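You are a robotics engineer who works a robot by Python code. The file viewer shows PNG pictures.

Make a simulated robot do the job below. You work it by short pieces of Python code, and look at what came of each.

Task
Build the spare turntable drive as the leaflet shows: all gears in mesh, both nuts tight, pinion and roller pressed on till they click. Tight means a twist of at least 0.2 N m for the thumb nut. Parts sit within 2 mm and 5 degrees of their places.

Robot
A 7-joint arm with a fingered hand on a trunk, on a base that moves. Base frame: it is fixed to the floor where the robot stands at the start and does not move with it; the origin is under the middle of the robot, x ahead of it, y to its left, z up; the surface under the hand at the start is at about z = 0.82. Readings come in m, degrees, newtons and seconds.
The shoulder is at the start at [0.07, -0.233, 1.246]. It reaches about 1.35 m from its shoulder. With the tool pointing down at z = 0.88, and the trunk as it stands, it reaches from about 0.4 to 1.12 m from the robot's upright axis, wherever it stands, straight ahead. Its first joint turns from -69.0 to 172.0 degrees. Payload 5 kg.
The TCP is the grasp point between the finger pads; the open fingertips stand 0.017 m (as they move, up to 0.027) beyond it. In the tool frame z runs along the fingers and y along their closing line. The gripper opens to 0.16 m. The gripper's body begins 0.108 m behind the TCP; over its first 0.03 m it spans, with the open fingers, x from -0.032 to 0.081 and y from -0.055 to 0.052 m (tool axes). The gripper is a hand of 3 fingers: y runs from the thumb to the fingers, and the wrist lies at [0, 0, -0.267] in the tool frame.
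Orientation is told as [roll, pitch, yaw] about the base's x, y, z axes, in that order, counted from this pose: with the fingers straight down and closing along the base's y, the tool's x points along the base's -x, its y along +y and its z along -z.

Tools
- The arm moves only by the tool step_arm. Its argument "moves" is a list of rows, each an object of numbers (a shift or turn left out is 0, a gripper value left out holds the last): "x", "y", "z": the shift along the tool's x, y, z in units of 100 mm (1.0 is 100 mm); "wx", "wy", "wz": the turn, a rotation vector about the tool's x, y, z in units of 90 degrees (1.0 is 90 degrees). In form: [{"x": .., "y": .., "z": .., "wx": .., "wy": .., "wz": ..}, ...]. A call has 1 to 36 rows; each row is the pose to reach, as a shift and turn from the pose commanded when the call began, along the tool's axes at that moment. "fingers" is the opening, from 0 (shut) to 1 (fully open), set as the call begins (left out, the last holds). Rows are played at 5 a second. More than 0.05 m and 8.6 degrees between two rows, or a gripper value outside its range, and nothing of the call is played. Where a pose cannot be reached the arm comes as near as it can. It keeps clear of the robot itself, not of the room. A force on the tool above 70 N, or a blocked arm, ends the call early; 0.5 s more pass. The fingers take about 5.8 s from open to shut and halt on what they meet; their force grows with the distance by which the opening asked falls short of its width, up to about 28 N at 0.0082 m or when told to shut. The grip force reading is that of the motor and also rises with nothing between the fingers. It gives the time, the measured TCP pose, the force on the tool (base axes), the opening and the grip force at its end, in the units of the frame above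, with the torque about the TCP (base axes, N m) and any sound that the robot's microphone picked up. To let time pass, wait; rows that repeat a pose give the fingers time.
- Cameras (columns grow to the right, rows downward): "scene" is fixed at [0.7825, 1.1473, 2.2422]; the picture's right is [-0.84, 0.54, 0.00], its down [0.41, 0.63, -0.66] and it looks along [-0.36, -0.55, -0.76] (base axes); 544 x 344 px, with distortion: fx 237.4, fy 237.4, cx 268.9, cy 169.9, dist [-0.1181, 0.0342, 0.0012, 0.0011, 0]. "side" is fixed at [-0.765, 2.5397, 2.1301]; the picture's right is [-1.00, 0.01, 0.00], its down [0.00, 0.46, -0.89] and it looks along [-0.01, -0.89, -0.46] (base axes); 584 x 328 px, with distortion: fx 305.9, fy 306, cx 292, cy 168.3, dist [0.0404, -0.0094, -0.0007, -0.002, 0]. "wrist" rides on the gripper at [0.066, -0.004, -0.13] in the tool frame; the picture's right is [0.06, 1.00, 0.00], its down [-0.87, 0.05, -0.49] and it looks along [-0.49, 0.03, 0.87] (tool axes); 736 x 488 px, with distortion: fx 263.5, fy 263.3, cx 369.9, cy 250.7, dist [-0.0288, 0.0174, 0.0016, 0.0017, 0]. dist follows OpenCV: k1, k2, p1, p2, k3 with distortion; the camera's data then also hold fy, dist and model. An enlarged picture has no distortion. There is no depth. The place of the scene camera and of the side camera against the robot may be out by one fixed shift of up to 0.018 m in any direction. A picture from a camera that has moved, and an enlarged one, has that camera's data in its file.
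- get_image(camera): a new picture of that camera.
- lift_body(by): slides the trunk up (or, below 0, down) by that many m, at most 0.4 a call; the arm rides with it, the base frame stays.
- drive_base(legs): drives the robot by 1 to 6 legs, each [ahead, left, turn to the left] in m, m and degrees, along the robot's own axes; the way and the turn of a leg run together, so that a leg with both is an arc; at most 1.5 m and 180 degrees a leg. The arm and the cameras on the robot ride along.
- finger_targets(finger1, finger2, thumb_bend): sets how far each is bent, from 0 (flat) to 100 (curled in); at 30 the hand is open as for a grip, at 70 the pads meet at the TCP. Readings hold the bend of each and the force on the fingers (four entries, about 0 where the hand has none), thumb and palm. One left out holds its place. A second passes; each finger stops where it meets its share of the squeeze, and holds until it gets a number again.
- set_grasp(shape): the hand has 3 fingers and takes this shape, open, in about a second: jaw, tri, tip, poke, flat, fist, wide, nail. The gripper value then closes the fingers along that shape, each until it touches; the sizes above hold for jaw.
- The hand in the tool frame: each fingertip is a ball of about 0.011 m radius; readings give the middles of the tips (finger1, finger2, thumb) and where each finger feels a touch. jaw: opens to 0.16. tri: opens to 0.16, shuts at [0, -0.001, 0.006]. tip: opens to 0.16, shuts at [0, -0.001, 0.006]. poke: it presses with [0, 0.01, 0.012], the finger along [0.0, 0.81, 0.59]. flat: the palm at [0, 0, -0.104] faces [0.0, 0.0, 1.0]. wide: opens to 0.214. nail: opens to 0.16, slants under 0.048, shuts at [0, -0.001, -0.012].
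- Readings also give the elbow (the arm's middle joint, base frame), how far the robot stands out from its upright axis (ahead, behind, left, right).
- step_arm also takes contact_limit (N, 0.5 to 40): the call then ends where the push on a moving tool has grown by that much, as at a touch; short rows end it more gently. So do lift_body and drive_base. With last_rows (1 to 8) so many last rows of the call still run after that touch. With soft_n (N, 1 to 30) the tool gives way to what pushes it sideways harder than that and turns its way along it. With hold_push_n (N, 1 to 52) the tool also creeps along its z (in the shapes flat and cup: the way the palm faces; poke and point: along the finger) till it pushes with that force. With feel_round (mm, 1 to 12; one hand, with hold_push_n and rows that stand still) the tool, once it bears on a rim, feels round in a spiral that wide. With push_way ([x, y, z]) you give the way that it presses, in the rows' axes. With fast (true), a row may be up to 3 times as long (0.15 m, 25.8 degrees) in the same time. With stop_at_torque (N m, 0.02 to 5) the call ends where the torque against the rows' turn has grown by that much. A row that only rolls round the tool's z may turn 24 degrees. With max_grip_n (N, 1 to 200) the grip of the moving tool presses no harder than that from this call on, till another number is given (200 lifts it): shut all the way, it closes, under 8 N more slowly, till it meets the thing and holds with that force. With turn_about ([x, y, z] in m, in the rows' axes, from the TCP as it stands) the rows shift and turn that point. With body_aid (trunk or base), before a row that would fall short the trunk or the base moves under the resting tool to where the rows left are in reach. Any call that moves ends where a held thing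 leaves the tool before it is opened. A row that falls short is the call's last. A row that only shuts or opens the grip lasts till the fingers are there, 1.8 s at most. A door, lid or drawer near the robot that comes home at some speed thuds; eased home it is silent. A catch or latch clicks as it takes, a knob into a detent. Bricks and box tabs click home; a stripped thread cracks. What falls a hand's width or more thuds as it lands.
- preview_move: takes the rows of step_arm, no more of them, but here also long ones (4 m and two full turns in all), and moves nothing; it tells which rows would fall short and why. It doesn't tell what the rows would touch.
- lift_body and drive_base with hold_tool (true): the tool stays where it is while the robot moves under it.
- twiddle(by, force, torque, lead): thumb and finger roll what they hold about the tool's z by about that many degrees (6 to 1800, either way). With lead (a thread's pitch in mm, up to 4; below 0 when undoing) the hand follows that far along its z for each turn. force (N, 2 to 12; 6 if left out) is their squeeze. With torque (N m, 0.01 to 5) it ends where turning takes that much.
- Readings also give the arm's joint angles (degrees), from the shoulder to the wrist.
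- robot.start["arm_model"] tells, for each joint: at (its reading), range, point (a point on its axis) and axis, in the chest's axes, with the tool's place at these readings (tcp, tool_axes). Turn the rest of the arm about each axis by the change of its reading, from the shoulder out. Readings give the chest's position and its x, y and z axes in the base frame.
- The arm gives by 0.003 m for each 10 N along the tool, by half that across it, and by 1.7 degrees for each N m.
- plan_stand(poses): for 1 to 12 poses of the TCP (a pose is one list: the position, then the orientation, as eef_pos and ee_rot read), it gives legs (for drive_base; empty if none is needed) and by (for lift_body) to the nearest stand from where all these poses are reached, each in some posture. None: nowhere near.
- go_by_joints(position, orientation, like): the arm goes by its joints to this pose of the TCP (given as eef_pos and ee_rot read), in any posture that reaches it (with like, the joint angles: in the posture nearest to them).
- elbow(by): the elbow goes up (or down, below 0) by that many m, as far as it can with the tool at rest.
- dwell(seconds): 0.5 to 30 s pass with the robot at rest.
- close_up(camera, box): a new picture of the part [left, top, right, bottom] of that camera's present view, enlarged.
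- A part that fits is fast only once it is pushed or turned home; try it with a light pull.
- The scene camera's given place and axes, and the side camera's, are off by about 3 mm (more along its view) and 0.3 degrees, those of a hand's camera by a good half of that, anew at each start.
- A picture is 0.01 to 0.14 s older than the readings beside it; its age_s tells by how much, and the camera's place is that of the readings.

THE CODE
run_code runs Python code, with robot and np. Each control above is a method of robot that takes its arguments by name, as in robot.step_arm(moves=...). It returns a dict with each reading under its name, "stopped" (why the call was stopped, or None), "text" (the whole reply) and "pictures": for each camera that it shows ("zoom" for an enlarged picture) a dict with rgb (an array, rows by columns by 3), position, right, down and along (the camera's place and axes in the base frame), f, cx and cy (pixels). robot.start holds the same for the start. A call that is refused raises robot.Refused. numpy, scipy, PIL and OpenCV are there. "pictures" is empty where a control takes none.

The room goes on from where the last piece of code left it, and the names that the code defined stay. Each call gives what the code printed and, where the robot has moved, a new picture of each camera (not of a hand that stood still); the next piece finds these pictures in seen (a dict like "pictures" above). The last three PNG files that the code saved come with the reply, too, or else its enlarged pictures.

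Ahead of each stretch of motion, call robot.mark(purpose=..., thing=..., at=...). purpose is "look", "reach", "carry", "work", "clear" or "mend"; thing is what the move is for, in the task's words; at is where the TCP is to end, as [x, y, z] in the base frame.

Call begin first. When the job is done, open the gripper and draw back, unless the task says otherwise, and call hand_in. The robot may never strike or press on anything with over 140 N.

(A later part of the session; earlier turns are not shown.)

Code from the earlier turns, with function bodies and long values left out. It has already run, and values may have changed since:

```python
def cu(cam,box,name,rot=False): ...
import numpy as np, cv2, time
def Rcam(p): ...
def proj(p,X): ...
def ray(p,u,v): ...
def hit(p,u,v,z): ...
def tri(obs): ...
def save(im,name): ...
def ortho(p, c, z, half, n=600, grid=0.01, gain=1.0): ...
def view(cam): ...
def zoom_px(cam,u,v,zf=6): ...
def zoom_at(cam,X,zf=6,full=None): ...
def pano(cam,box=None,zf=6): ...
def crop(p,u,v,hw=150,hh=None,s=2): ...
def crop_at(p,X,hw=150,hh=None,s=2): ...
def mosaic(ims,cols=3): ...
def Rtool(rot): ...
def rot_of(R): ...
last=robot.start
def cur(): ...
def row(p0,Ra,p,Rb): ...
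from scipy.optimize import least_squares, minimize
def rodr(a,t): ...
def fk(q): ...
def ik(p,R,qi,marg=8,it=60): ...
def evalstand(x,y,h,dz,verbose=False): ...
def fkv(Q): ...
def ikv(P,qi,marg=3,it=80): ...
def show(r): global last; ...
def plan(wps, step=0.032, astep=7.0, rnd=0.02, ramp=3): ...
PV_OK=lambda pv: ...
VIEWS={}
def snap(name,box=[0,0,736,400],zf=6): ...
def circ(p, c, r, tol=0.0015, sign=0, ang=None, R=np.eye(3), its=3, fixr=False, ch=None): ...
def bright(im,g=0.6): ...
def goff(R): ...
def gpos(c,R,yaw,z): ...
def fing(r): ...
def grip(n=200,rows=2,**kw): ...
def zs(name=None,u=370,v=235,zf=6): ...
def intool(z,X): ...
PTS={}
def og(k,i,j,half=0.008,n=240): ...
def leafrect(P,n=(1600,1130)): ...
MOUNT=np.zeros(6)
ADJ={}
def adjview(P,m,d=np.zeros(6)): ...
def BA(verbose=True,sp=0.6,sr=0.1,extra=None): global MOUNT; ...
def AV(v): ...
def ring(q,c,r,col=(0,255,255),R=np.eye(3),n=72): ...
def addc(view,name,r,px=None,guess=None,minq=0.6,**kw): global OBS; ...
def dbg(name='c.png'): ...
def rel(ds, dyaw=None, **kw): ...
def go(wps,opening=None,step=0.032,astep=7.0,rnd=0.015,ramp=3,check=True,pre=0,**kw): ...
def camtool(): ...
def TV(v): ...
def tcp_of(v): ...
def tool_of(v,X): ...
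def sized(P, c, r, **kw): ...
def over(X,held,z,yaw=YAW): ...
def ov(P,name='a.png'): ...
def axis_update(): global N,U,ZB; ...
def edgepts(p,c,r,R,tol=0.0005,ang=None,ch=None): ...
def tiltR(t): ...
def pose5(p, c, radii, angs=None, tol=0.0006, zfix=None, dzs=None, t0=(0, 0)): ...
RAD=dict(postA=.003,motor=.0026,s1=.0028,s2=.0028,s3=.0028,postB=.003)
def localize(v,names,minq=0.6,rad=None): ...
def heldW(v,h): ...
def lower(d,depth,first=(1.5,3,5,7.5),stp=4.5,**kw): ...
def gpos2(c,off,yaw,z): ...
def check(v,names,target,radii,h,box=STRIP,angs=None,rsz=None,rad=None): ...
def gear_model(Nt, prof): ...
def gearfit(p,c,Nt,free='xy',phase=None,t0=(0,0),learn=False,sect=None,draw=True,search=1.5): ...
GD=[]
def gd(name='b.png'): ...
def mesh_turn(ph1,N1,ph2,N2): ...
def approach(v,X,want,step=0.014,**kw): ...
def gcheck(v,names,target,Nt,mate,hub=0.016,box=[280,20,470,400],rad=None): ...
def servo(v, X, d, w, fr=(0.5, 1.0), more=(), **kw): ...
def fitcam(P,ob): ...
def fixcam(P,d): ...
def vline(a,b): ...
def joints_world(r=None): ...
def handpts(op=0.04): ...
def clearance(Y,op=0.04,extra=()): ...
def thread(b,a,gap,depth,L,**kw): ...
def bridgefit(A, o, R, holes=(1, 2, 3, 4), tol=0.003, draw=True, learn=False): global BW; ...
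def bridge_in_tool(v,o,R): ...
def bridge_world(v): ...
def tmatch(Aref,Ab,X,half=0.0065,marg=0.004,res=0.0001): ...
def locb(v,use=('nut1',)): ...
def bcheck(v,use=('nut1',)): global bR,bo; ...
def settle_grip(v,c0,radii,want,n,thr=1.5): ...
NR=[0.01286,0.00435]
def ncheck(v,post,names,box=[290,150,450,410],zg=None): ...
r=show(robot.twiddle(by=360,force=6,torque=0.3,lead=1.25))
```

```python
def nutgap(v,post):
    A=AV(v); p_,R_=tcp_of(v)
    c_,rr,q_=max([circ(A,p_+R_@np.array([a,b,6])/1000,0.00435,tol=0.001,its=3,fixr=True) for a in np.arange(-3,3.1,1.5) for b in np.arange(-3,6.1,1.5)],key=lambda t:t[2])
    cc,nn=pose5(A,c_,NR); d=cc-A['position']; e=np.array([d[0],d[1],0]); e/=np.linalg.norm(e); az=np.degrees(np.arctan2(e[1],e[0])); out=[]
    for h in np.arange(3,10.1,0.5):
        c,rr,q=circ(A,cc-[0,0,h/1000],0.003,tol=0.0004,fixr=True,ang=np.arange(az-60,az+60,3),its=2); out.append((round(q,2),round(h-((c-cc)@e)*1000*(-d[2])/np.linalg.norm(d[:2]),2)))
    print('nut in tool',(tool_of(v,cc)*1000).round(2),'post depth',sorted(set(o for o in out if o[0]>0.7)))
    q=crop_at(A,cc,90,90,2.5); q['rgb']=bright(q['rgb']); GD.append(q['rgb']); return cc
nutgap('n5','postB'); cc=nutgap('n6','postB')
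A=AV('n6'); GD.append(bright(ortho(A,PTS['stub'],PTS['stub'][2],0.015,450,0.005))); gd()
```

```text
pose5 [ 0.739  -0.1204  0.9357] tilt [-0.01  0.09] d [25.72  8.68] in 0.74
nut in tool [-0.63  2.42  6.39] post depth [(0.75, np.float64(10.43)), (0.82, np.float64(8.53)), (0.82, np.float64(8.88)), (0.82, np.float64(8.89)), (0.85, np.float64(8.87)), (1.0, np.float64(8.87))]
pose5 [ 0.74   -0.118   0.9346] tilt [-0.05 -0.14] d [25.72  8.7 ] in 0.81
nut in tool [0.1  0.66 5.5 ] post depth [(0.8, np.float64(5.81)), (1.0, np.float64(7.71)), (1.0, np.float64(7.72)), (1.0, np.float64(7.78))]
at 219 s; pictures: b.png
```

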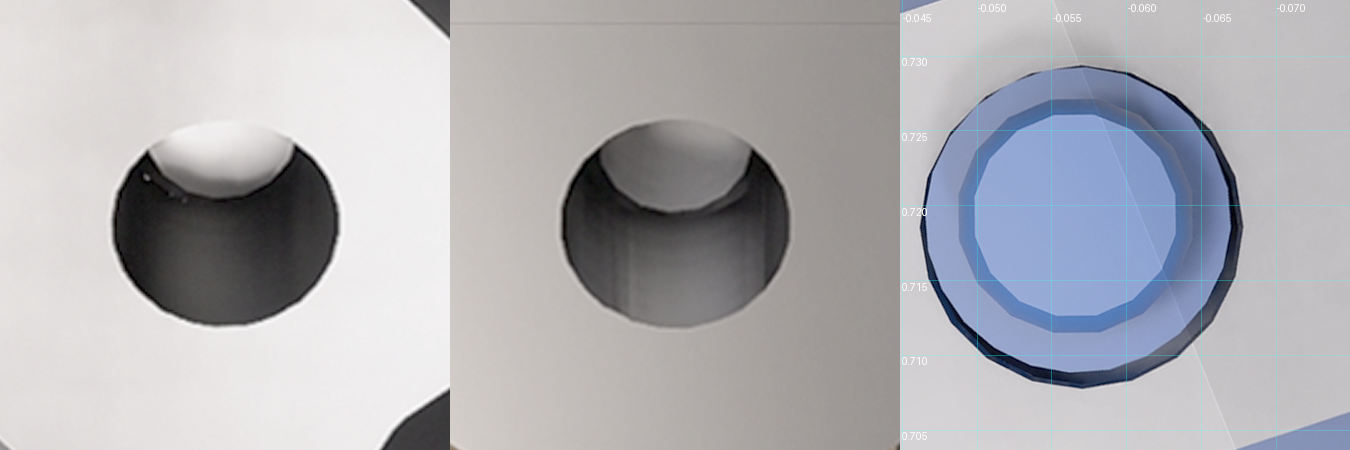

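```python
r=rel([[0,0,0.6]],max_grip_n=200)
r=show(robot.twiddle(by=1400,force=6,torque=0.3,lead=1.25)); print(r['text'])
P=snap('n7',[290,150,450,300]); cc=nutgap('n7','postB'); GD.append(bright(crop_at(TV('n7'),[0,0.003,0.006],330,225,1)['rgb'],0.6)); gd()
```

```text
t 220.1 pos [0.7401, -0.1197, 0.9395] rot [-0.1, 0.2, -71.4] F [-0.6, -0.9, -1.2] T [0.03, -0.03, -0.01] open 0.0224 grip 0.1 STOP: None
tips [[0.0156, 0.0213, 0.0057], [-0.0152, 0.0214, 0.0059], [0.0005, -0.0224, 0.0041]] ff [0.1, 0.0, 0.0, 0.0, 1.1, 0.0] {'touch': [None, None, [0.0004, -0.012, 0.0044]]}
t 264.4 pos [0.7421, -0.1217, 0.9545] rot [-0.9, 1.2, -130.6] F [1.1, -0.1, 1.4] T [0.0, -0.02, 0.03] open 0.0 grip 6.0 STOP: the grip shut on nothing
time: 264.4
eef_pos: [0.7421, -0.1217, 0.9545]
ee_rot: [-0.9, 1.2, -130.6]
contact_force: [1.1, -0.1, 1.4]
mean force: [-0.51, -0.14, 2.86]
wrist_torque: [0.0, -0.02, 0.03]
opening: 0.0
gripper_force: 6.0
shape: tip
bend: [71.0, 70.0, 70.0]
finger forces: [3.3, 4.1, 0.1, 0.0, 7.0, 0.0]
fingertips: [[0.0151, 0.0077, 0.0072], [-0.0147, 0.009, 0.0065], [0.0002, -0.0133, 0.0048]]
touch: [[0.0088, 0.0058, 0.0189], [-0.0089, 0.0064, 0.0193], [0.0001, -0.0151, 0.0192]]
joint angles: [88.1, 61.9, -93.8, 105.0, -83.9, -1.6, 173.3]
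elbow: [0.4007, -0.386, 1.3586]
trunk travel left (down, up): [-0.76, 0.18]
robot x, y, heading: [0.0393, 0.3272, -0.3]
stands out: [0.774, 0.28, 0.28, 0.805]
chest position: [0.0455, 0.3209, 1.3707]
chest axes: [[1.0, -0.0062, -0.0039], [0.0062, 1.0, 0.0053], [0.0039, -0.0053, 1.0]]
fingers rolled: 256.0
strokes: 7
stopped: the grip shut on nothing
pose5 [ 0.7459 -0.1266  0.9475] tilt [ 0.34 -0.74] d [25.72  8.44] in 0.25
nut in tool [-1.29  6.63  6.91] post depth []
at 264 s; pictures: scene, wrist, side, b.png
```

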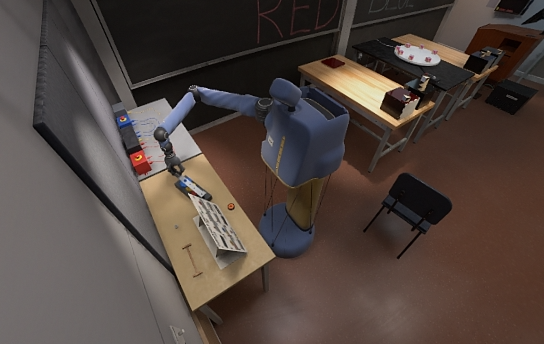

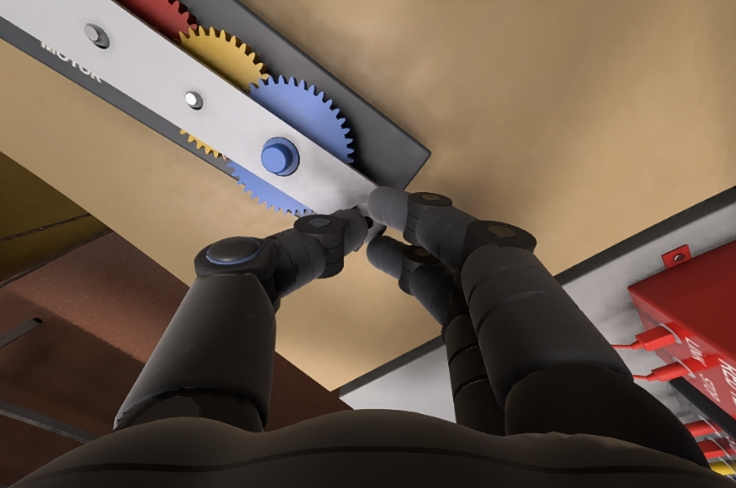

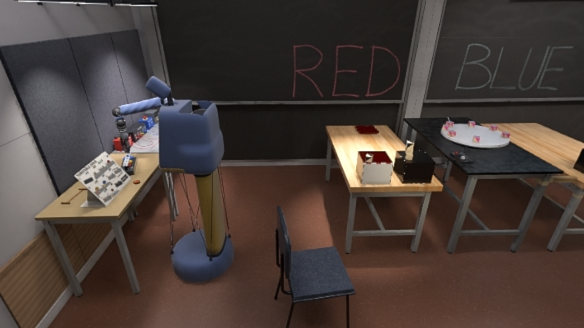

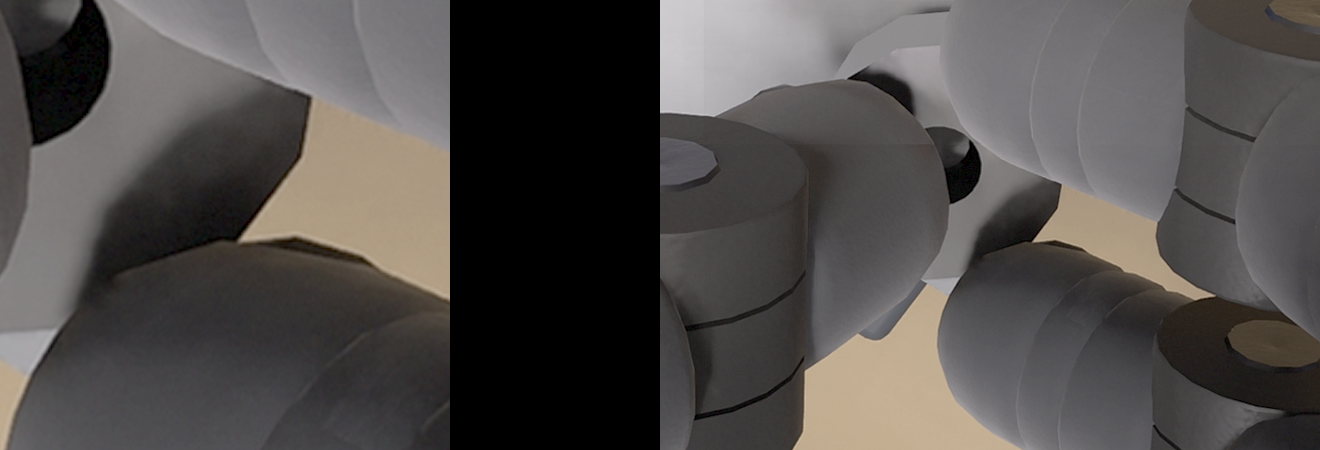

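```python
robot.mark(purpose='mend',thing='thumb nut',at=[0.741,-0.121,0.939])
r=rel([[0,0,0]],opening=0.032)
P=snap('n8',[80,20,450,300]); ADJ['n8']=np.zeros(6); A=AV('n8')
def localize(v,names,minq=0.6,rad=None,span=4.0):
    P=VIEWS[v]; ADJ[v]=np.zeros(6); rad={**RAD,**(rad or {})}
    def inside(A,X):
        if (X-A['position'])@A['along']<0.03: return False
        u,v_=proj(A,X); return 30<u<A['rgb'].shape[1]-30 and 30<v_<A['rgb'].shape[0]-30
    for rnd_ in range(2):
        A=AV(v); ob=[]
        for k in names:
            if not inside(A,PTS[k]): continue
            best=None
            offs=[(0,0)] if rnd_ else [(a,b) for a in np.arange(-span,span+.1,1) for b in np.arange(-span,span+.1,1)]
            for a,b in offs:
                c,rr,q=circ(A,PTS[k]+np.array([a,b,0])/1000,rad[k],tol=0.0006,fixr=True,its=2)
                if best is None or q>best[1]: best=(c,q)
            if best[1]>minq: ob.append((k,proj(A,best[0])))
            if rnd_: print('  ',k,((best[0]-PTS[k])*1000).round(2)[:2],round(best[1],2),end='')
        if not ob: print('no landmarks'); return AV(v)
        def res(d):
            Q=adjview(P,MOUNT,d); e=np.concatenate([proj(Q,PTS[k])-uv for k,uv in ob])/0.8
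            return np.r_[d/np.array([1.2,1.2,1.2,.07,.07,.07]),e]
        ADJ[v]=least_squares(res,ADJ[v]).x
    print('\n adj',ADJ[v].round(2),'tcp',tcp_of(v)[0],rot_of(tcp_of(v)[1]).round(2))
    return AV(v)
A=localize('n8',['stub','s2','s1'])
def nutgap(v,post,zg=None,draw=True):
    A=AV(v); p_,R_=tcp_of(v)
    gs=[p_+R_@np.array([a,b,6])/1000 for a in np.arange(-3,3.1,1.5) for b in np.arange(-3,6.1,1.5)] if zg is None else [np.array([PTS[post][0]+a/1000,PTS[post][1]+b/1000,zg]) for a in np.arange(-3,3.1,1.5) for b in np.arange(-3,3.1,1.5)]
    c_,rr,q_=max([circ(A,g,0.00435,tol=0.001,its=3,fixr=True) for g in gs],key=lambda t:t[2])
    cc,nn=pose5(A,c_,NR); d=cc-A['position']; e=np.array([d[0],d[1],0]); e/=np.linalg.norm(e); az=np.degrees(np.arctan2(e[1],e[0])); out=[]
    for h in np.arange(3,10.1,0.5):
        c,rr,q=circ(A,cc-[0,0,h/1000],0.003,tol=0.0004,fixr=True,ang=np.arange(az-60,az+60,3),its=2); out.append((round(q,2),float(round(h-((c-cc)@e)*1000*(-d[2])/np.linalg.norm(d[:2]),2))))
    qm=max(o[0] for o in out); dep=float(np.median([o[1] for o in out if o[0]>=qm-0.02]))
    print('nut in tool',(tool_of(v,cc)*1000).round(2),'post depth',dep,qm)
    if draw: q=crop_at(A,cc,225,225,1); q['rgb']=bright(q['rgb']); GD.append(q['rgb'])
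    return cc,dep
cc,dep=nutgap('n8','postB',0.934); gd(); print(last['text'])
```

```text
t 265.4 pos [0.7418, -0.1218, 0.9541] rot [-1.0, 1.2, -130.6] F [0.2, 0.1, 0.5] T [-0.03, -0.02, 0.01] open 0.0327 grip 0.0 STOP: None
tips [[0.0146, 0.0267, 0.0062], [-0.0153, 0.027, 0.0062], [0.0006, -0.0278, 0.0046]] ff [0.0, 0.0, 0.0, 0.1, 0.1, 0.0] {'mean force': [0.45, -0.02, 0.55]}
   stub [0.02 0.02] 0.84   s2 [ 0.01 -0.01] 1.0   s1 [-0.03  0.01] 0.9
 adj [-0.79 -1.23 -0.59 -0.03 -0.   -0.03] tcp [ 0.7406 -0.1229  0.9535] [  -1.      1.07 -130.63]
pose5 [ 0.7391 -0.1212  0.934 ] tilt [-0.4   0.14] d [25.72  8.69] in 0.82
nut in tool [ 0.02 -1.9  19.58] post depth 6.85 1.0
time: 265.4
eef_pos: [0.7418, -0.1218, 0.9541]
ee_rot: [-1.0, 1.2, -130.6]
contact_force: [0.2, 0.1, 0.5]
mean force: [0.45, -0.02, 0.55]
wrist_torque: [-0.03, -0.02, 0.01]
opening: 0.0327
gripper_force: 0.0
shape: tip
bend: [62.0, 62.0, 62.0]
finger forces: [0.0, 0.0, 0.0, 0.1, 0.1, 0.0]
fingertips: [[0.0146, 0.0267, 0.0062], [-0.0153, 0.027, 0.0062], [0.0006, -0.0278, 0.0046]]
joint angles: [88.1, 61.9, -93.8, 105.0, -83.9, -1.6, 173.3]
elbow: [0.4007, -0.386, 1.3586]
joints allow a turn about the tool's z of: [0.0, -340.0]
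trunk travel left (down, up): [-0.76, 0.18]
robot x, y, heading: [0.0392, 0.3272, -0.3]
stands out: [0.78, 0.28, 0.28, 0.805]
chest position: [0.0455, 0.3208, 1.3708]
chest axes: [[1.0, -0.0063, -0.004], [0.0063, 1.0, 0.0053], [0.0039, -0.0054, 1.0]]
at 265 s; pictures: scene, wrist, side, b.png
```

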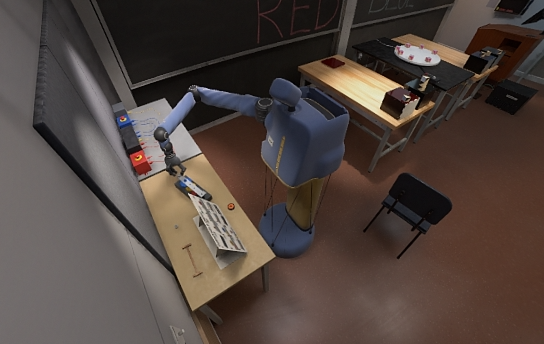

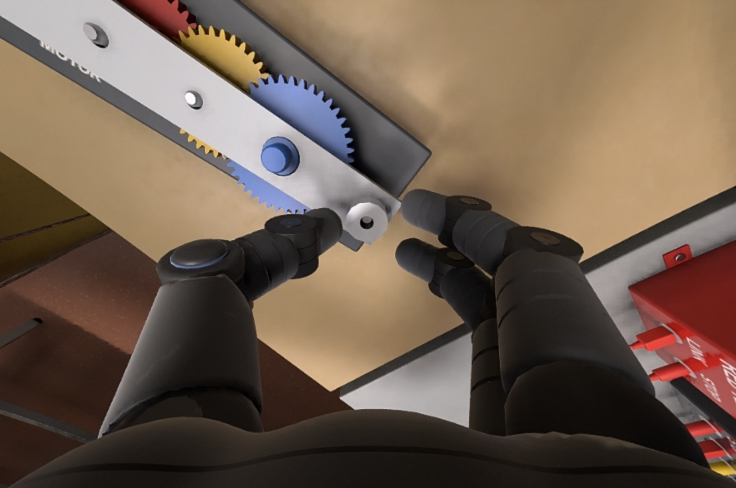

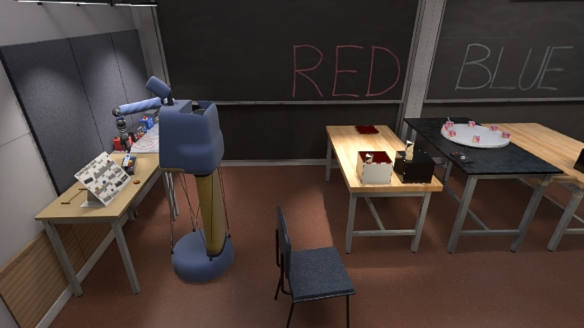

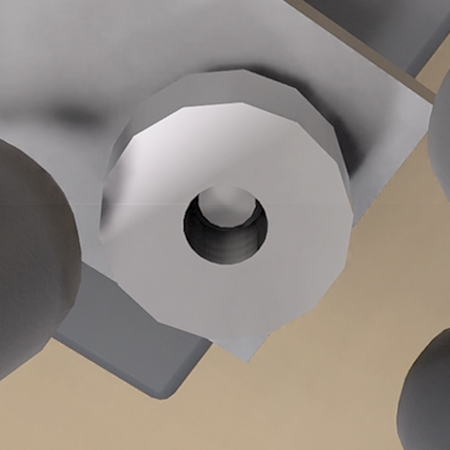

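```python
TA_=[-0.0002,0.002,0.0]
def rollrows(deg,mx=22.0,dz=0.0):
    n=1
    while True:
        v=np.array([min(1,(i+1)/2.,(n-i)/2.) for i in range(n)])
        if v.sum()*mx>=abs(deg): break
        n+=1
    f=np.cumsum(v)/v.sum()
    return [dict(wz=float(k*deg/90),**({'z':float(k*dz/100)} if dz else {})) for k in f]
def roll(deg,mx=22.0,dz=0.0,pre=0,**kw):
    if 'opening' in kw: kw['fingers']=kw.pop('opening')/0.16
    r=show(robot.step_arm(moves=[{}]*pre+rollrows(deg,mx,dz),**kw)); fing(r); print('   q',r['joint angles']); return r
r=roll(-292)
yw=188; g=gpos2(PTS['postB'],(0.0004,0.0029),yw,0.9345+0.0040)
r=go([(g,yw)],step=0.008,ramp=2,check=False); print(r['joint angles'])
z=zs('n9'); cc,dep=nutgap('n9','postB'); gd()
```

```text
t 269.1 pos [0.7422, -0.1215, 0.9542] rot [-1.4, -0.1, 161.5] F [0.0, -0.8, -0.9] T [-0.04, 0.02, 0.01] open 0.0328 grip 0.0 STOP: None
tips [[0.0146, 0.0267, 0.0062], [-0.0153, 0.027, 0.0062], [0.0006, -0.0278, 0.0046]] ff [0.0, 0.0, 0.0, 0.0, 0.1, 0.0] {}
   q [106.0, 59.5, -119.0, 106.6, -72.2, 3.9, -116.2]
t 270.5 pos [0.7376, -0.1172, 0.9366] rot [-0.2, -0.3, -172.3] F [0.2, 0.0, 0.3] T [0.0, -0.04, 0.03] open 0.0328 grip 0.1 STOP: None
tips [[0.0146, 0.0267, 0.0062], [-0.0153, 0.027, 0.0062], [0.0006, -0.0278, 0.0046]] ff [0.0, 0.1, 0.0, 0.0, 0.1, 0.0] {}
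[106.3, 58.1, -121.6, 106.9, -70.8, 3.1, -141.2]
pose5 [ 0.7391 -0.1206  0.9342] tilt [0.03 0.08] d [25.72  8.67] in 0.74
nut in tool [2.32 3.47 3.35] post depth 6.975 0.93
at 270 s; pictures: scene, wrist, side, b.png
```

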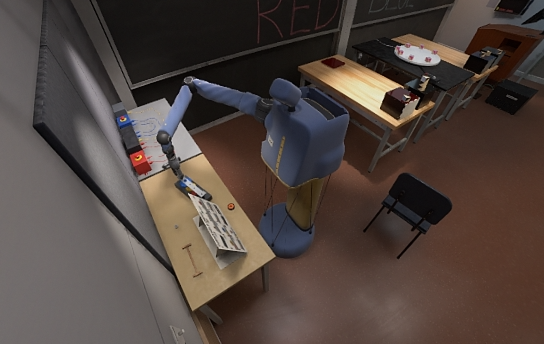

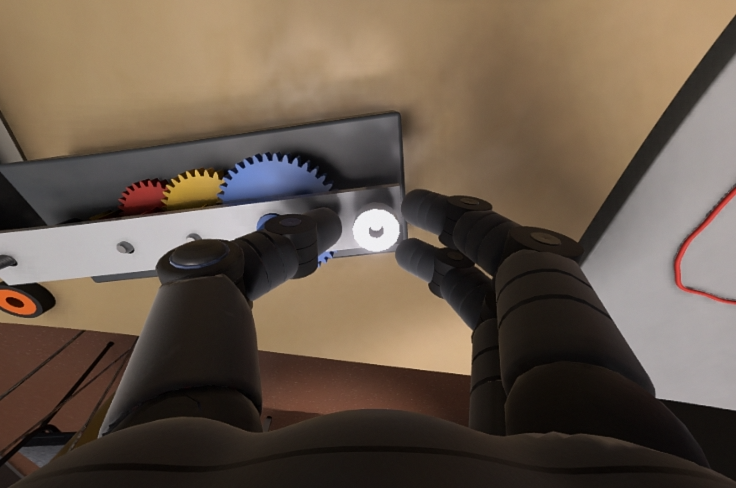

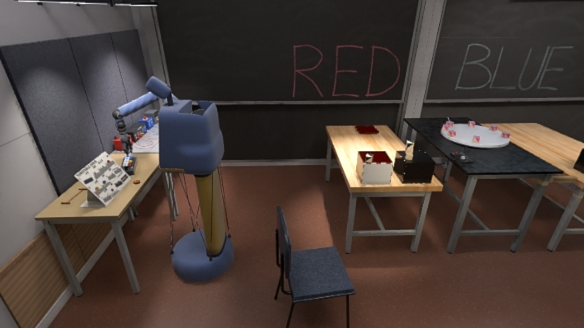

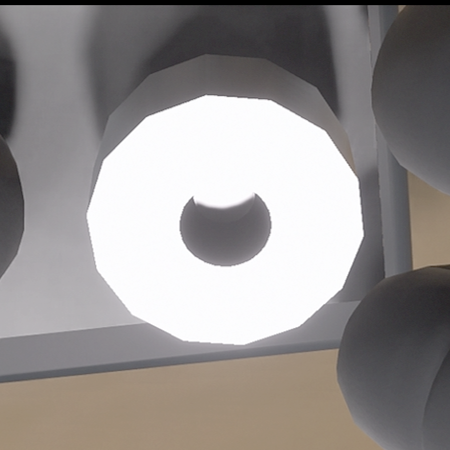

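```python
def regrip(v,cc,want,n,k=0.75,rows=7):
    tt=tool_of(v,cc); d=tcp_of(v)[1]@(tt-np.array(want)/1000)*1000; print('residual',d.round(2))
    if np.linalg.norm(d)>1.2:
        r=rel([d*k]*rows,opening=0.0,max_grip_n=n)
        if r['gripper_force']<0.6*n: r=grip(n,1)
    else: r=grip(n,2)
    return r
robot.mark(purpose='work',thing='thumb nut',at=[0.7393,-0.121,0.937])
r=regrip('n9',cc,[0.4,2.9,4.0],7)
try: r=roll(280,mx=20,dz=0.9,turn_about=TA_,stop_at_torque=0.15)
except robot.Refused as e:
    print('refused',e); r=roll(280,mx=20,turn_about=TA_,stop_at_torque=0.15)
z=zs('n10'); cc,dep=nutgap('n10','postB'); gd()
```

```text
residual [ 1.98 -0.31  0.63]
t 272.0 pos [0.7392, -0.1169, 0.9375] rot [-0.3, -0.3, -172.3] F [-0.6, -0.1, 0.8] T [-0.01, 0.01, 0.03] open 0.0158 grip 5.0 STOP: None
tips [[0.015, 0.0177, 0.0058], [-0.014, 0.0175, 0.0062], [-0.0001, -0.0211, 0.0053]] ff [1.6, 2.3, 0.0, 0.0, 4.3, 0.0] {'mean force': [-0.09, -0.12, 0.32], 'touch': [[0.0081, 0.012, 0.0066], [-0.0106, 0.0105, 0.0064], [0.0024, -0.0111, 0.0053]]}
t 275.5 pos [0.7385, -0.1185, 0.9364] rot [-0.3, 0.0, -92.6] F [-2.2, -3.1, -1.0] T [-0.01, -0.03, 0.03] open 0.0156 grip 7.0 STOP: None
tips [[0.0149, 0.017, 0.0058], [-0.014, 0.0175, 0.0062], [0.0001, -0.0203, 0.0057]] ff [1.3, 5.7, 0.0, 0.0, 6.2, 0.1] {'touch': [[0.0076, 0.0122, 0.0056], [-0.0109, 0.0103, 0.0077], [0.0029, -0.011, 0.005]]}
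   q [98.1, 60.1, -109.8, 106.1, -76.7, 0.3, 137.4]
pose5 [ 0.741  -0.119   0.9328] tilt [-0.16 -0.04] d [25.72  8.69] in 0.79
nut in tool [-0.15  2.48  4.07] post depth 5.9350000000000005 1.0
at 275 s; pictures: scene, wrist, side, b.png
```

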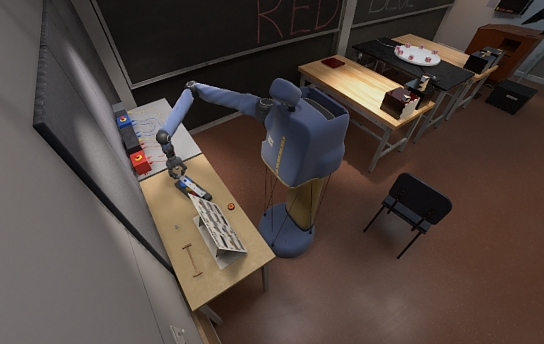

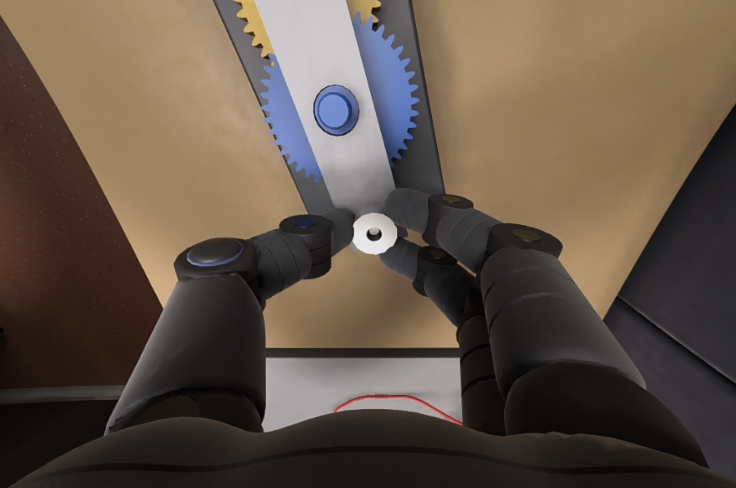

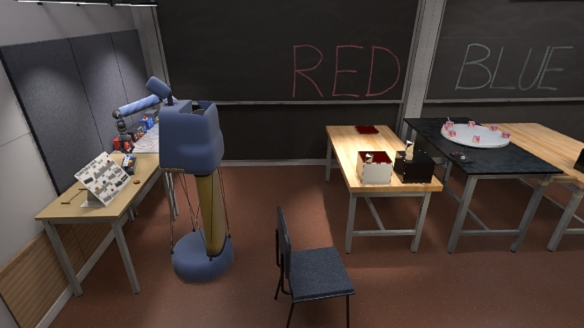

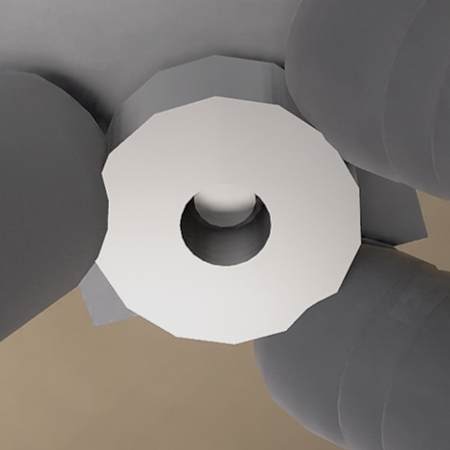

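```python
def stroke(v,post,deg,dep,n=7,back=None,tq=0.15,mx=20,op=0.030,fwd=True):
    back=back or deg; lead=1.25*deg/360
    cc,_=nutgap(v,post,draw=False); zt=tool_of(v,cc)[2]*1000
    want=5.5-max(0,dep-4-lead)          # nut top in the tool so that the nails clear the bridge at the stroke's end
    roll(-back,mx=22,dz=-(want-zt),pre=1,opening=op,turn_about=TA_)
    zs(v+'a'); cc,_=nutgap(v+'a',post,draw=False)
    regrip(v+'a',cc,[0.4,2.9,want],n)
    if not fwd: return
    r=roll(deg,mx=mx,dz=lead*0.9,turn_about=TA_,stop_at_torque=tq)
    zs(v); return nutgap(v,post)
cc,dep=stroke('n10','postB',295,dep); gd()
```

```text
pose5 [ 0.741  -0.119   0.9328] tilt [-0.16 -0.04] d [25.72  8.69] in 0.79
nut in tool [-0.15  2.48  4.07] post depth 5.9350000000000005 1.0
t 280.0 pos [0.739, -0.1178, 0.9369] rot [-0.4, -0.3, -157.0] F [0.6, 0.3, -0.5] T [-0.02, 0.0, 0.0] open 0.0299 grip 0.1 STOP: None
tips [[0.015, 0.0251, 0.0052], [-0.0156, 0.0261, 0.0071], [-0.0002, -0.0269, 0.0053]] ff [0.1, 0.1, 0.0, 0.0, 0.1, 0.1] {}
   q [112.6, 55.4, -131.5, 107.1, -65.0, 5.7, -155.0]
pose5 [ 0.7403 -0.1197  0.9325] tilt [0.17 0.02] d [25.72  8.67] in 0.77
nut in tool [0.5  1.98 3.96] post depth 8.39 0.78
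residual [-0.26  0.88  0.63]
t 281.4 pos [0.7387, -0.1173, 0.9369] rot [-0.4, -0.3, -157.3] F [-0.9, 1.3, -0.2] T [0.01, 0.02, 0.0] open 0.0163 grip 7.2 STOP: None
tips [[0.015, 0.0181, 0.0067], [-0.0149, 0.0168, 0.0063], [0.0, -0.0195, 0.0046]] ff [2.5, 2.4, 0.0, 0.1, 6.6, 0.1] {'mean force': [-0.72, 0.2, 0.24], 'touch': [[0.0102, 0.0106, 0.0068], [-0.0067, 0.0116, 0.0063], [-0.0021, -0.011, 0.0052]]}
t 285.1 pos [0.7364, -0.1191, 0.9354] rot [-0.2, 0.4, -92.4] F [-1.3, 2.2, 0.6] T [0.01, 0.02, 0.02] open 0.0156 grip 6.9 STOP: None
tips [[0.0152, 0.0168, 0.005], [-0.0149, 0.0168, 0.0063], [0.0002, -0.0195, 0.0043]] ff [3.6, 2.2, 0.0, 0.0, 5.8, 0.1] {'touch': [[0.0096, 0.0109, 0.0048], [-0.0078, 0.0105, 0.0058], [-0.0011, -0.0086, 0.0051]]}
   q [101.5, 59.7, -114.3, 106.4, -74.6, 1.6, 137.7]
pose5 [ 0.7414 -0.1198  0.932 ] tilt [0.07 0.11] d [25.72  8.68] in 0.74
nut in tool [0.38 3.15 4.48] post depth 4.95 1.0
at 285 s; pictures: scene, wrist, side, b.png
```

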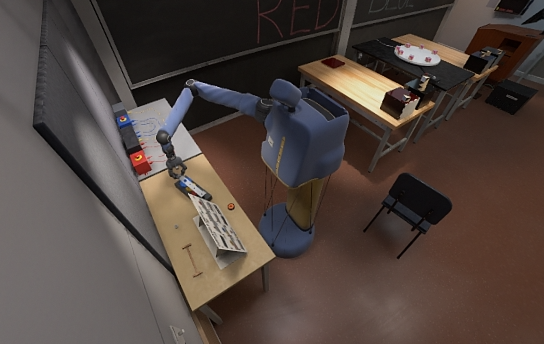

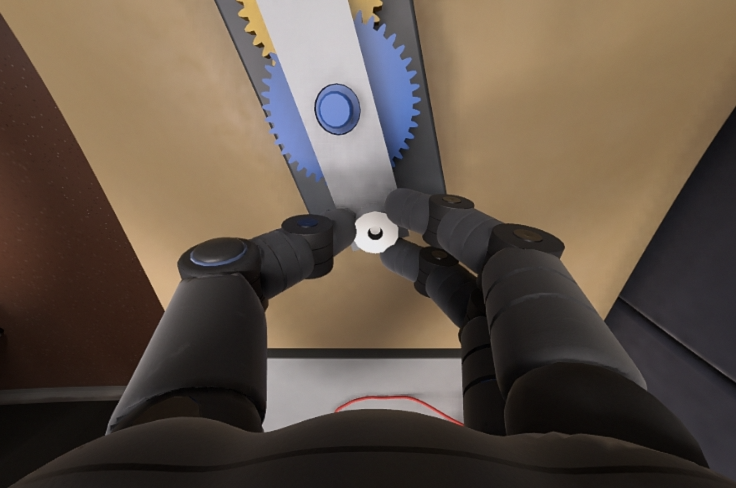

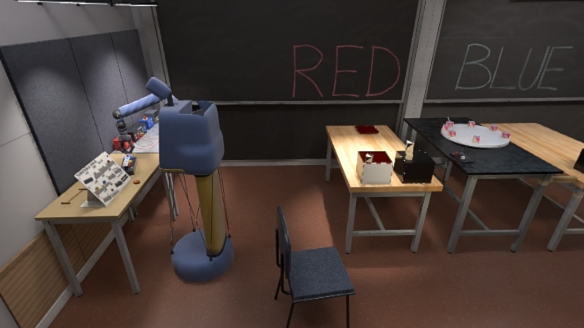

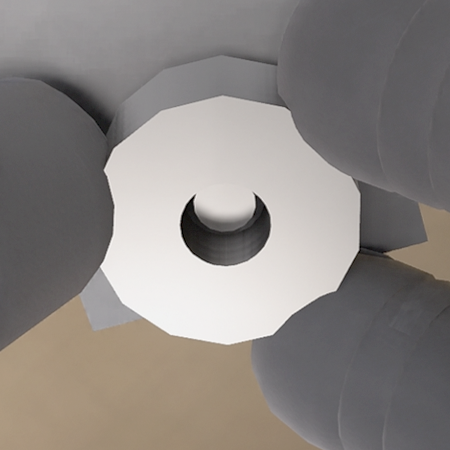

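```python
cc,dep=stroke('n10','postB',230,dep,n=10,back=298,tq=0.12); gd()
```

```text
pose5 [ 0.7414 -0.1198  0.932 ] tilt [0.07 0.11] d [25.72  8.68] in 0.74
nut in tool [0.38 3.15 4.48] post depth 4.95 1.0
t 289.6 pos [0.7377, -0.118, 0.9365] rot [-0.2, -0.3, -154.0] F [0.1, -1.5, 0.9] T [0.04, -0.01, 0.01] open 0.0301 grip 0.1 STOP: None
tips [[0.0154, 0.0261, 0.0059], [-0.0153, 0.0254, 0.006], [-0.0003, -0.0264, 0.0041]] ff [0.1, 0.1, 0.0, 0.0, 0.2, 0.0] {}
   q [113.3, 55.0, -132.7, 107.3, -64.3, 5.7, -157.7]
pose5 [ 0.7406 -0.1204  0.9318] tilt [ 0.09 -0.24] d [25.72  8.66] in 0.77
nut in tool [0.72 2.14 4.58] post depth 5.734999999999999 0.88
residual [-0.04  0.83  0.76]
t 291.2 pos [0.7382, -0.117, 0.9368] rot [-0.1, -0.3, -154.2] F [-0.8, 2.2, 0.6] T [0.02, -0.03, 0.03] open 0.0147 grip 10.2 STOP: None
tips [[0.0151, 0.0168, 0.0066], [-0.016, 0.0173, 0.0058], [0.0002, -0.0188, 0.0046]] ff [3.4, 3.7, 0.0, 0.0, 9.7, 0.1] {'mean force': [-0.44, 1.04, 0.4], 'touch': [[0.0083, 0.0117, 0.0059], [-0.0096, 0.01, 0.0059], [0.0016, -0.0109, 0.0062]]}
t 294.4 pos [0.7377, -0.1221, 0.9352] rot [0.1, 0.3, -24.5] F [1.0, -2.2, 0.9] T [0.02, -0.01, 0.02] open 0.015 grip 9.1 STOP: None
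tips [[0.0146, 0.0166, 0.0061], [-0.016, 0.0173, 0.0058], [0.0002, -0.0188, 0.0046]] ff [3.5, 4.7, 0.1, 0.0, 8.4, 0.0] {'touch': [[0.0084, 0.0112, 0.0063], [-0.0099, 0.011, 0.0059], [0.0021, -0.0101, 0.0048]]}
   q [101.4, 59.6, -114.7, 106.1, -74.3, 1.5, 69.6]
pose5 [ 0.7392 -0.1188  0.9309] tilt [-0.22 -0.45] d [25.72  8.71] in 0.71
nut in tool [-0.31  3.06  5.21] post depth 4.125 1.0
at 294 s; pictures: scene, wrist, side, b.png
```

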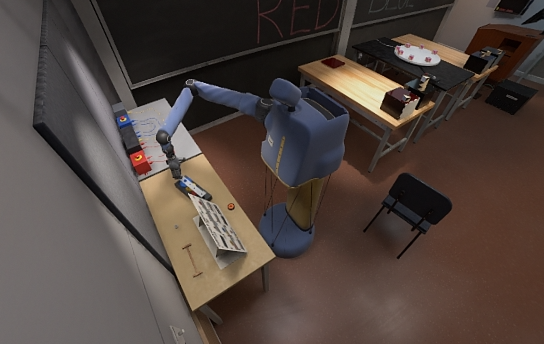

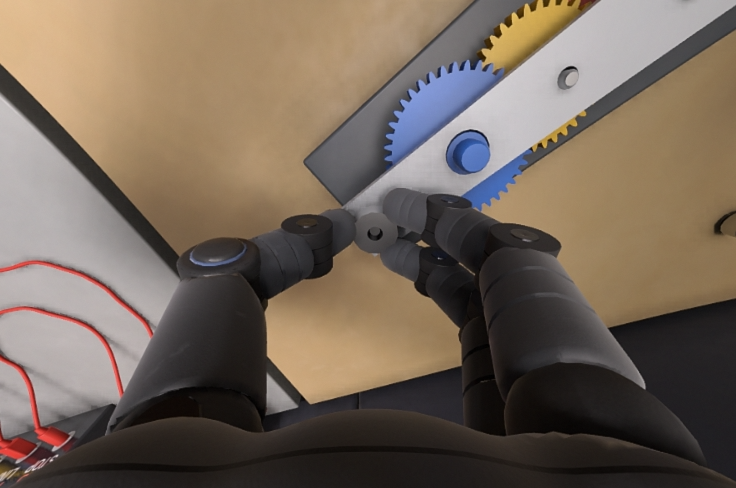

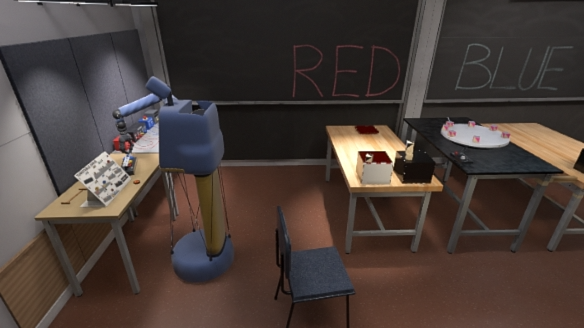

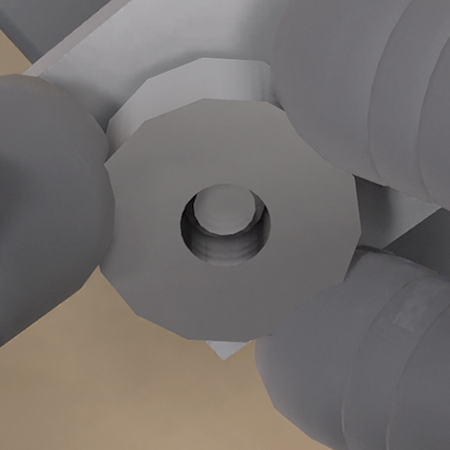

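```python
r=grip(24,2)
r=roll(85,mx=4,turn_about=TA_,stop_at_torque=0.3); print(r['text'])
zs('n11'); cc,dep=nutgap('n11','postB'); gd()
```

```text
t 295.0 pos [0.7377, -0.1223, 0.935] rot [0.2, 0.3, -24.3] F [0.1, -4.0, -0.4] T [-0.05, 0.02, 0.06] open 0.0143 grip 23.7 STOP: None
tips [[0.0148, 0.0147, 0.0064], [-0.0149, 0.0167, 0.0046], [-0.0002, -0.0181, 0.005]] ff [8.5, 11.6, 0.0, 0.0, 21.3, 0.1] {'mean force': [0.51, -3.34, -0.27], 'touch': [[0.009, 0.0118, 0.0057], [-0.0104, 0.0094, 0.0069], [0.0022, -0.0118, 0.0077]]}
t 300.3 pos [0.7369, -0.119, 0.9362] rot [-0.4, 0.1, -108.9] F [-3.3, -0.5, -0.7] T [0.0, 0.05, 0.14] open 0.0139 grip 23.9 STOP: None
tips [[0.0148, 0.0147, 0.0064], [-0.0145, 0.0173, 0.0049], [0.0001, -0.0174, 0.0041]] ff [10.6, 11.8, 0.0, 0.0, 25.7, 0.1] {'touch': [[0.009, 0.011, 0.0062], [-0.0111, 0.0092, 0.0064], [0.0023, -0.0112, 0.0061]]}
   q [100.9, 59.5, -113.8, 106.3, -74.8, 1.3, 154.4]
time: 300.3
eef_pos: [0.7369, -0.119, 0.9362]
ee_rot: [-0.4, 0.1, -108.9]
contact_force: [-3.3, -0.5, -0.7]
wrist_torque: [0.0, 0.05, 0.14]
opening: 0.0139
gripper_force: 23.9
shape: tip
bend: [68.0, 67.0, 66.0]
finger forces: [10.6, 11.8, 0.0, 0.0, 25.7, 0.1]
fingertips: [[0.0148, 0.0147, 0.0064], [-0.0145, 0.0173, 0.0049], [0.0001, -0.0174, 0.0041]]
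touch: [[0.009, 0.011, 0.0062], [-0.0111, 0.0092, 0.0064], [0.0023, -0.0112, 0.0061]]
joint angles: [100.9, 59.5, -113.8, 106.3, -74.8, 1.3, 154.4]
elbow: [0.417, -0.3725, 1.416]
joints allow a turn about the tool's z of: [20.0, -330.0]
trunk travel left (down, up): [-0.76, 0.18]
robot x, y, heading: [0.0392, 0.3272, -0.3]
stands out: [0.773, 0.28, 0.28, 0.802]
chest position: [0.0438, 0.3194, 1.3688]
chest axes: [[1.0, -0.0063, -0.0039], [0.0063, 1.0, 0.0056], [0.0038, -0.0056, 1.0]]
pose5 [ 0.7421 -0.1195  0.9303] tilt [-0.08 -0.09] d [25.72  8.67] in 0.69
nut in tool [-0.05  3.36  5.36] post depth 3.885 1.0
at 300 s; pictures: scene, wrist, side, b.png
```

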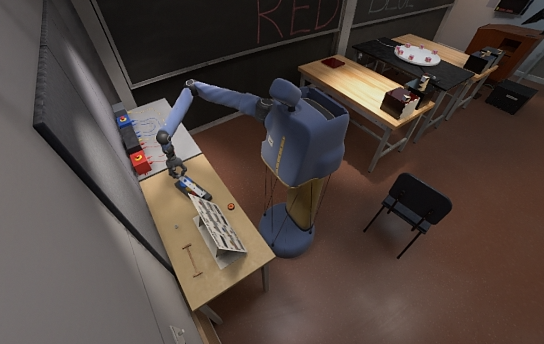

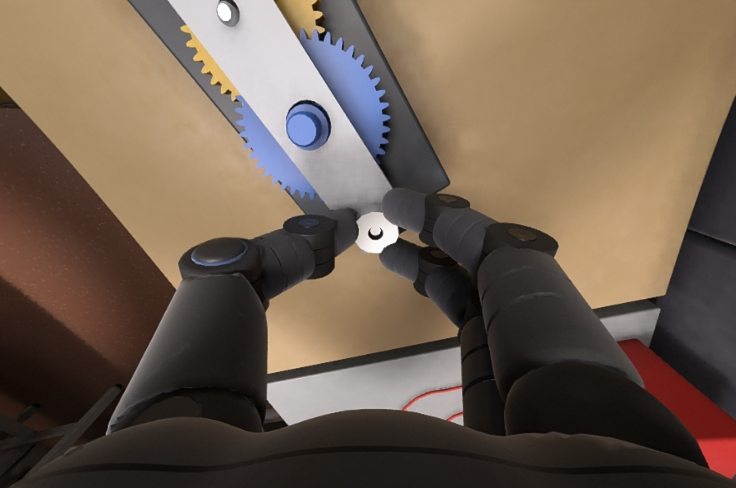

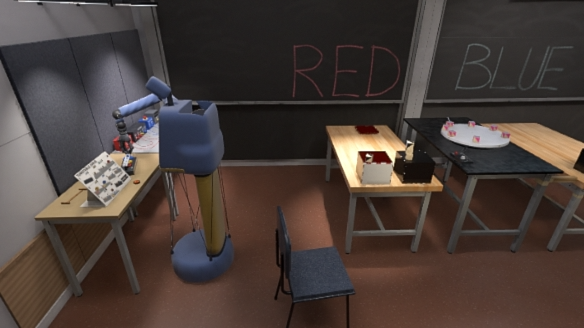

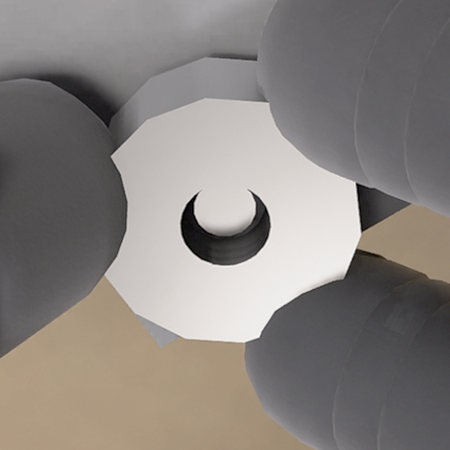

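```python
def nutphase(v,cc):
    A=AV(v); E=edgepts(A,cc,0.01286,np.eye(3),tol=0.0005)-cc; a=np.arctan2(E[:,1],E[:,0]); rr=np.linalg.norm(E[:,:2],axis=1)*1000; best=[]
    for n in (12,14,16):
        for ph in np.arange(0,360/n,0.25):
            x=(a-np.radians(ph))%(2*np.pi/n)-np.pi/n; m=1/np.cos(x); e=rr-m*np.median(rr/m); best.append((np.mean(np.abs(e)<0.04),n,ph))
    q,n,ph=max(best); yaw=rot_of(tcp_of(v)[1])[2]; print('sides',n,'phase',ph,'in hand',round((ph-yaw)%(360/n),1),'q',round(q,2)); return ph
nutphase('n11',cc)
stroke('n11','postB',0.01,4.0,n=25,back=150,fwd=False)
zs('n12'); cc,dep=nutgap('n12','postB'); nutphase('n12',cc)
r=roll(70,mx=4,turn_about=TA_,stop_at_torque=0.3); print(r['text'])
zs('n13'); cc,dep=nutgap('n13','postB'); nutphase('n13',cc); gd()
```

```text
sides 14 phase 6.0 in hand 12.1 q 0.59
pose5 [ 0.7421 -0.1195  0.9303] tilt [-0.08 -0.09] d [25.72  8.67] in 0.69
nut in tool [-0.05  3.36  5.36] post depth 3.885 1.0
t 303.6 pos [0.7401, -0.1214, 0.9386] rot [0.4, 0.2, 41.1] F [0.1, -0.5, 1.1] T [0.0, 0.0, 0.04] open 0.0289 grip 0.1 STOP: None
tips [[0.0153, 0.0251, 0.0065], [-0.0156, 0.0245, 0.0063], [0.0004, -0.0272, 0.0053]] ff [0.0, 0.0, 0.1, 0.0, 0.0, 0.1] {}
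   q [107.9, 57.5, -124.0, 106.3, -69.7, 4.0, 5.3]
pose5 [ 0.7391 -0.118   0.9312] tilt [-0.17 -0.02] d [25.72  8.68] in 0.76
nut in tool [-0.37  2.54  6.79] post depth 3.85 1.0
residual [ 0.81  0.24 -1.29]
t 305.4 pos [0.7415, -0.1226, 0.9356] rot [0.3, 0.1, 40.7] F [1.2, 0.5, 0.4] T [0.03, -0.05, -0.02] open 0.0152 grip 17.6 STOP: None
tips [[0.0146, 0.0159, 0.006], [-0.0149, 0.0161, 0.005], [0.0, -0.0183, 0.0038]] ff [7.1, 7.1, 0.0, 0.0, 14.4, 0.1] {'mean force': [0.45, 0.14, 0.27], 'touch': [[0.0103, 0.01, 0.0061], [-0.0089, 0.0099, 0.0046], [-0.001, -0.0094, 0.0047]]}
pose5 [ 0.7384 -0.1206  0.9311] tilt [-0.28 -0.12] d [25.72  8.68] in 0.69
nut in tool [0.38 2.82 4.97] post depth 3.85 1.0
sides 14 phase 6.25 in hand 16.9 q 0.54
t 310.9 pos [0.7396, -0.1218, 0.9354] rot [0.2, 0.5, -16.1] F [-2.0, 1.1, -0.1] T [0.02, -0.02, 0.21] open 0.0138 grip 25.1 STOP: stopped in row 16: the torque grew by the amount asked; the commanded pose is now the measured one
tips [[0.0144, 0.0141, 0.0063], [-0.0146, 0.0157, 0.0062], [0.0011, -0.0183, 0.0043]] ff [17.1, 11.5, 0.0, 0.0, 23.1, 0.1] {'touch': [[0.0092, 0.0099, 0.0061], [-0.0098, 0.0102, 0.0056], [0.0001, -0.0101, 0.0037]], 'stopped in row 16': 'the torque grew by the amount asked; the commanded pose is now the measured one'}
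   q [105.0, 58.7, -119.9, 106.3, -71.6, 2.8, 61.9]
time: 310.9
eef_pos: [0.7396, -0.1218, 0.9354]
ee_rot: [0.2, 0.5, -16.1]
contact_force: [-2.0, 1.1, -0.1]
wrist_torque: [0.02, -0.02, 0.21]
opening: 0.0138
gripper_force: 25.1
shape: tip
bend: [68.0, 68.0, 66.0]
finger forces: [17.1, 11.5, 0.0, 0.0, 23.1, 0.1]
fingertips: [[0.0144, 0.0141, 0.0063], [-0.0146, 0.0157, 0.0062], [0.0011, -0.0183, 0.0043]]
touch: [[0.0092, 0.0099, 0.0061], [-0.0098, 0.0102, 0.0056], [0.0001, -0.0101, 0.0037]]
joint angles: [105.0, 58.7, -119.9, 106.3, -71.6, 2.8, 61.9]
elbow: [0.4216, -0.3731, 1.4346]
joints allow a turn about the tool's z of: [110.0, -230.0]
trunk travel left (down, up): [-0.76, 0.18]
robot x, y, heading: [0.0393, 0.3272, -0.2]
stands out: [0.769, 0.28, 0.28, 0.8]
chest position: [0.0456, 0.3207, 1.3695]
chest axes: [[1.0, -0.0061, -0.0039], [0.0061, 1.0, 0.0052], [0.0039, -0.0053, 1.0]]
stopped in row 16: the torque grew by the amount asked; the commanded pose is now the measured one
pose5 [ 0.7397 -0.1192  0.9301] tilt [-0.02 -0.03] d [25.72  8.7 ] in 0.67
nut in tool [0.05 2.89 5.3 ] post depth 3.705 1.0
sides 14 phase 11.5 in hand 2.0 q 0.52
at 311 s; pictures: scene, wrist, side, b.png
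```

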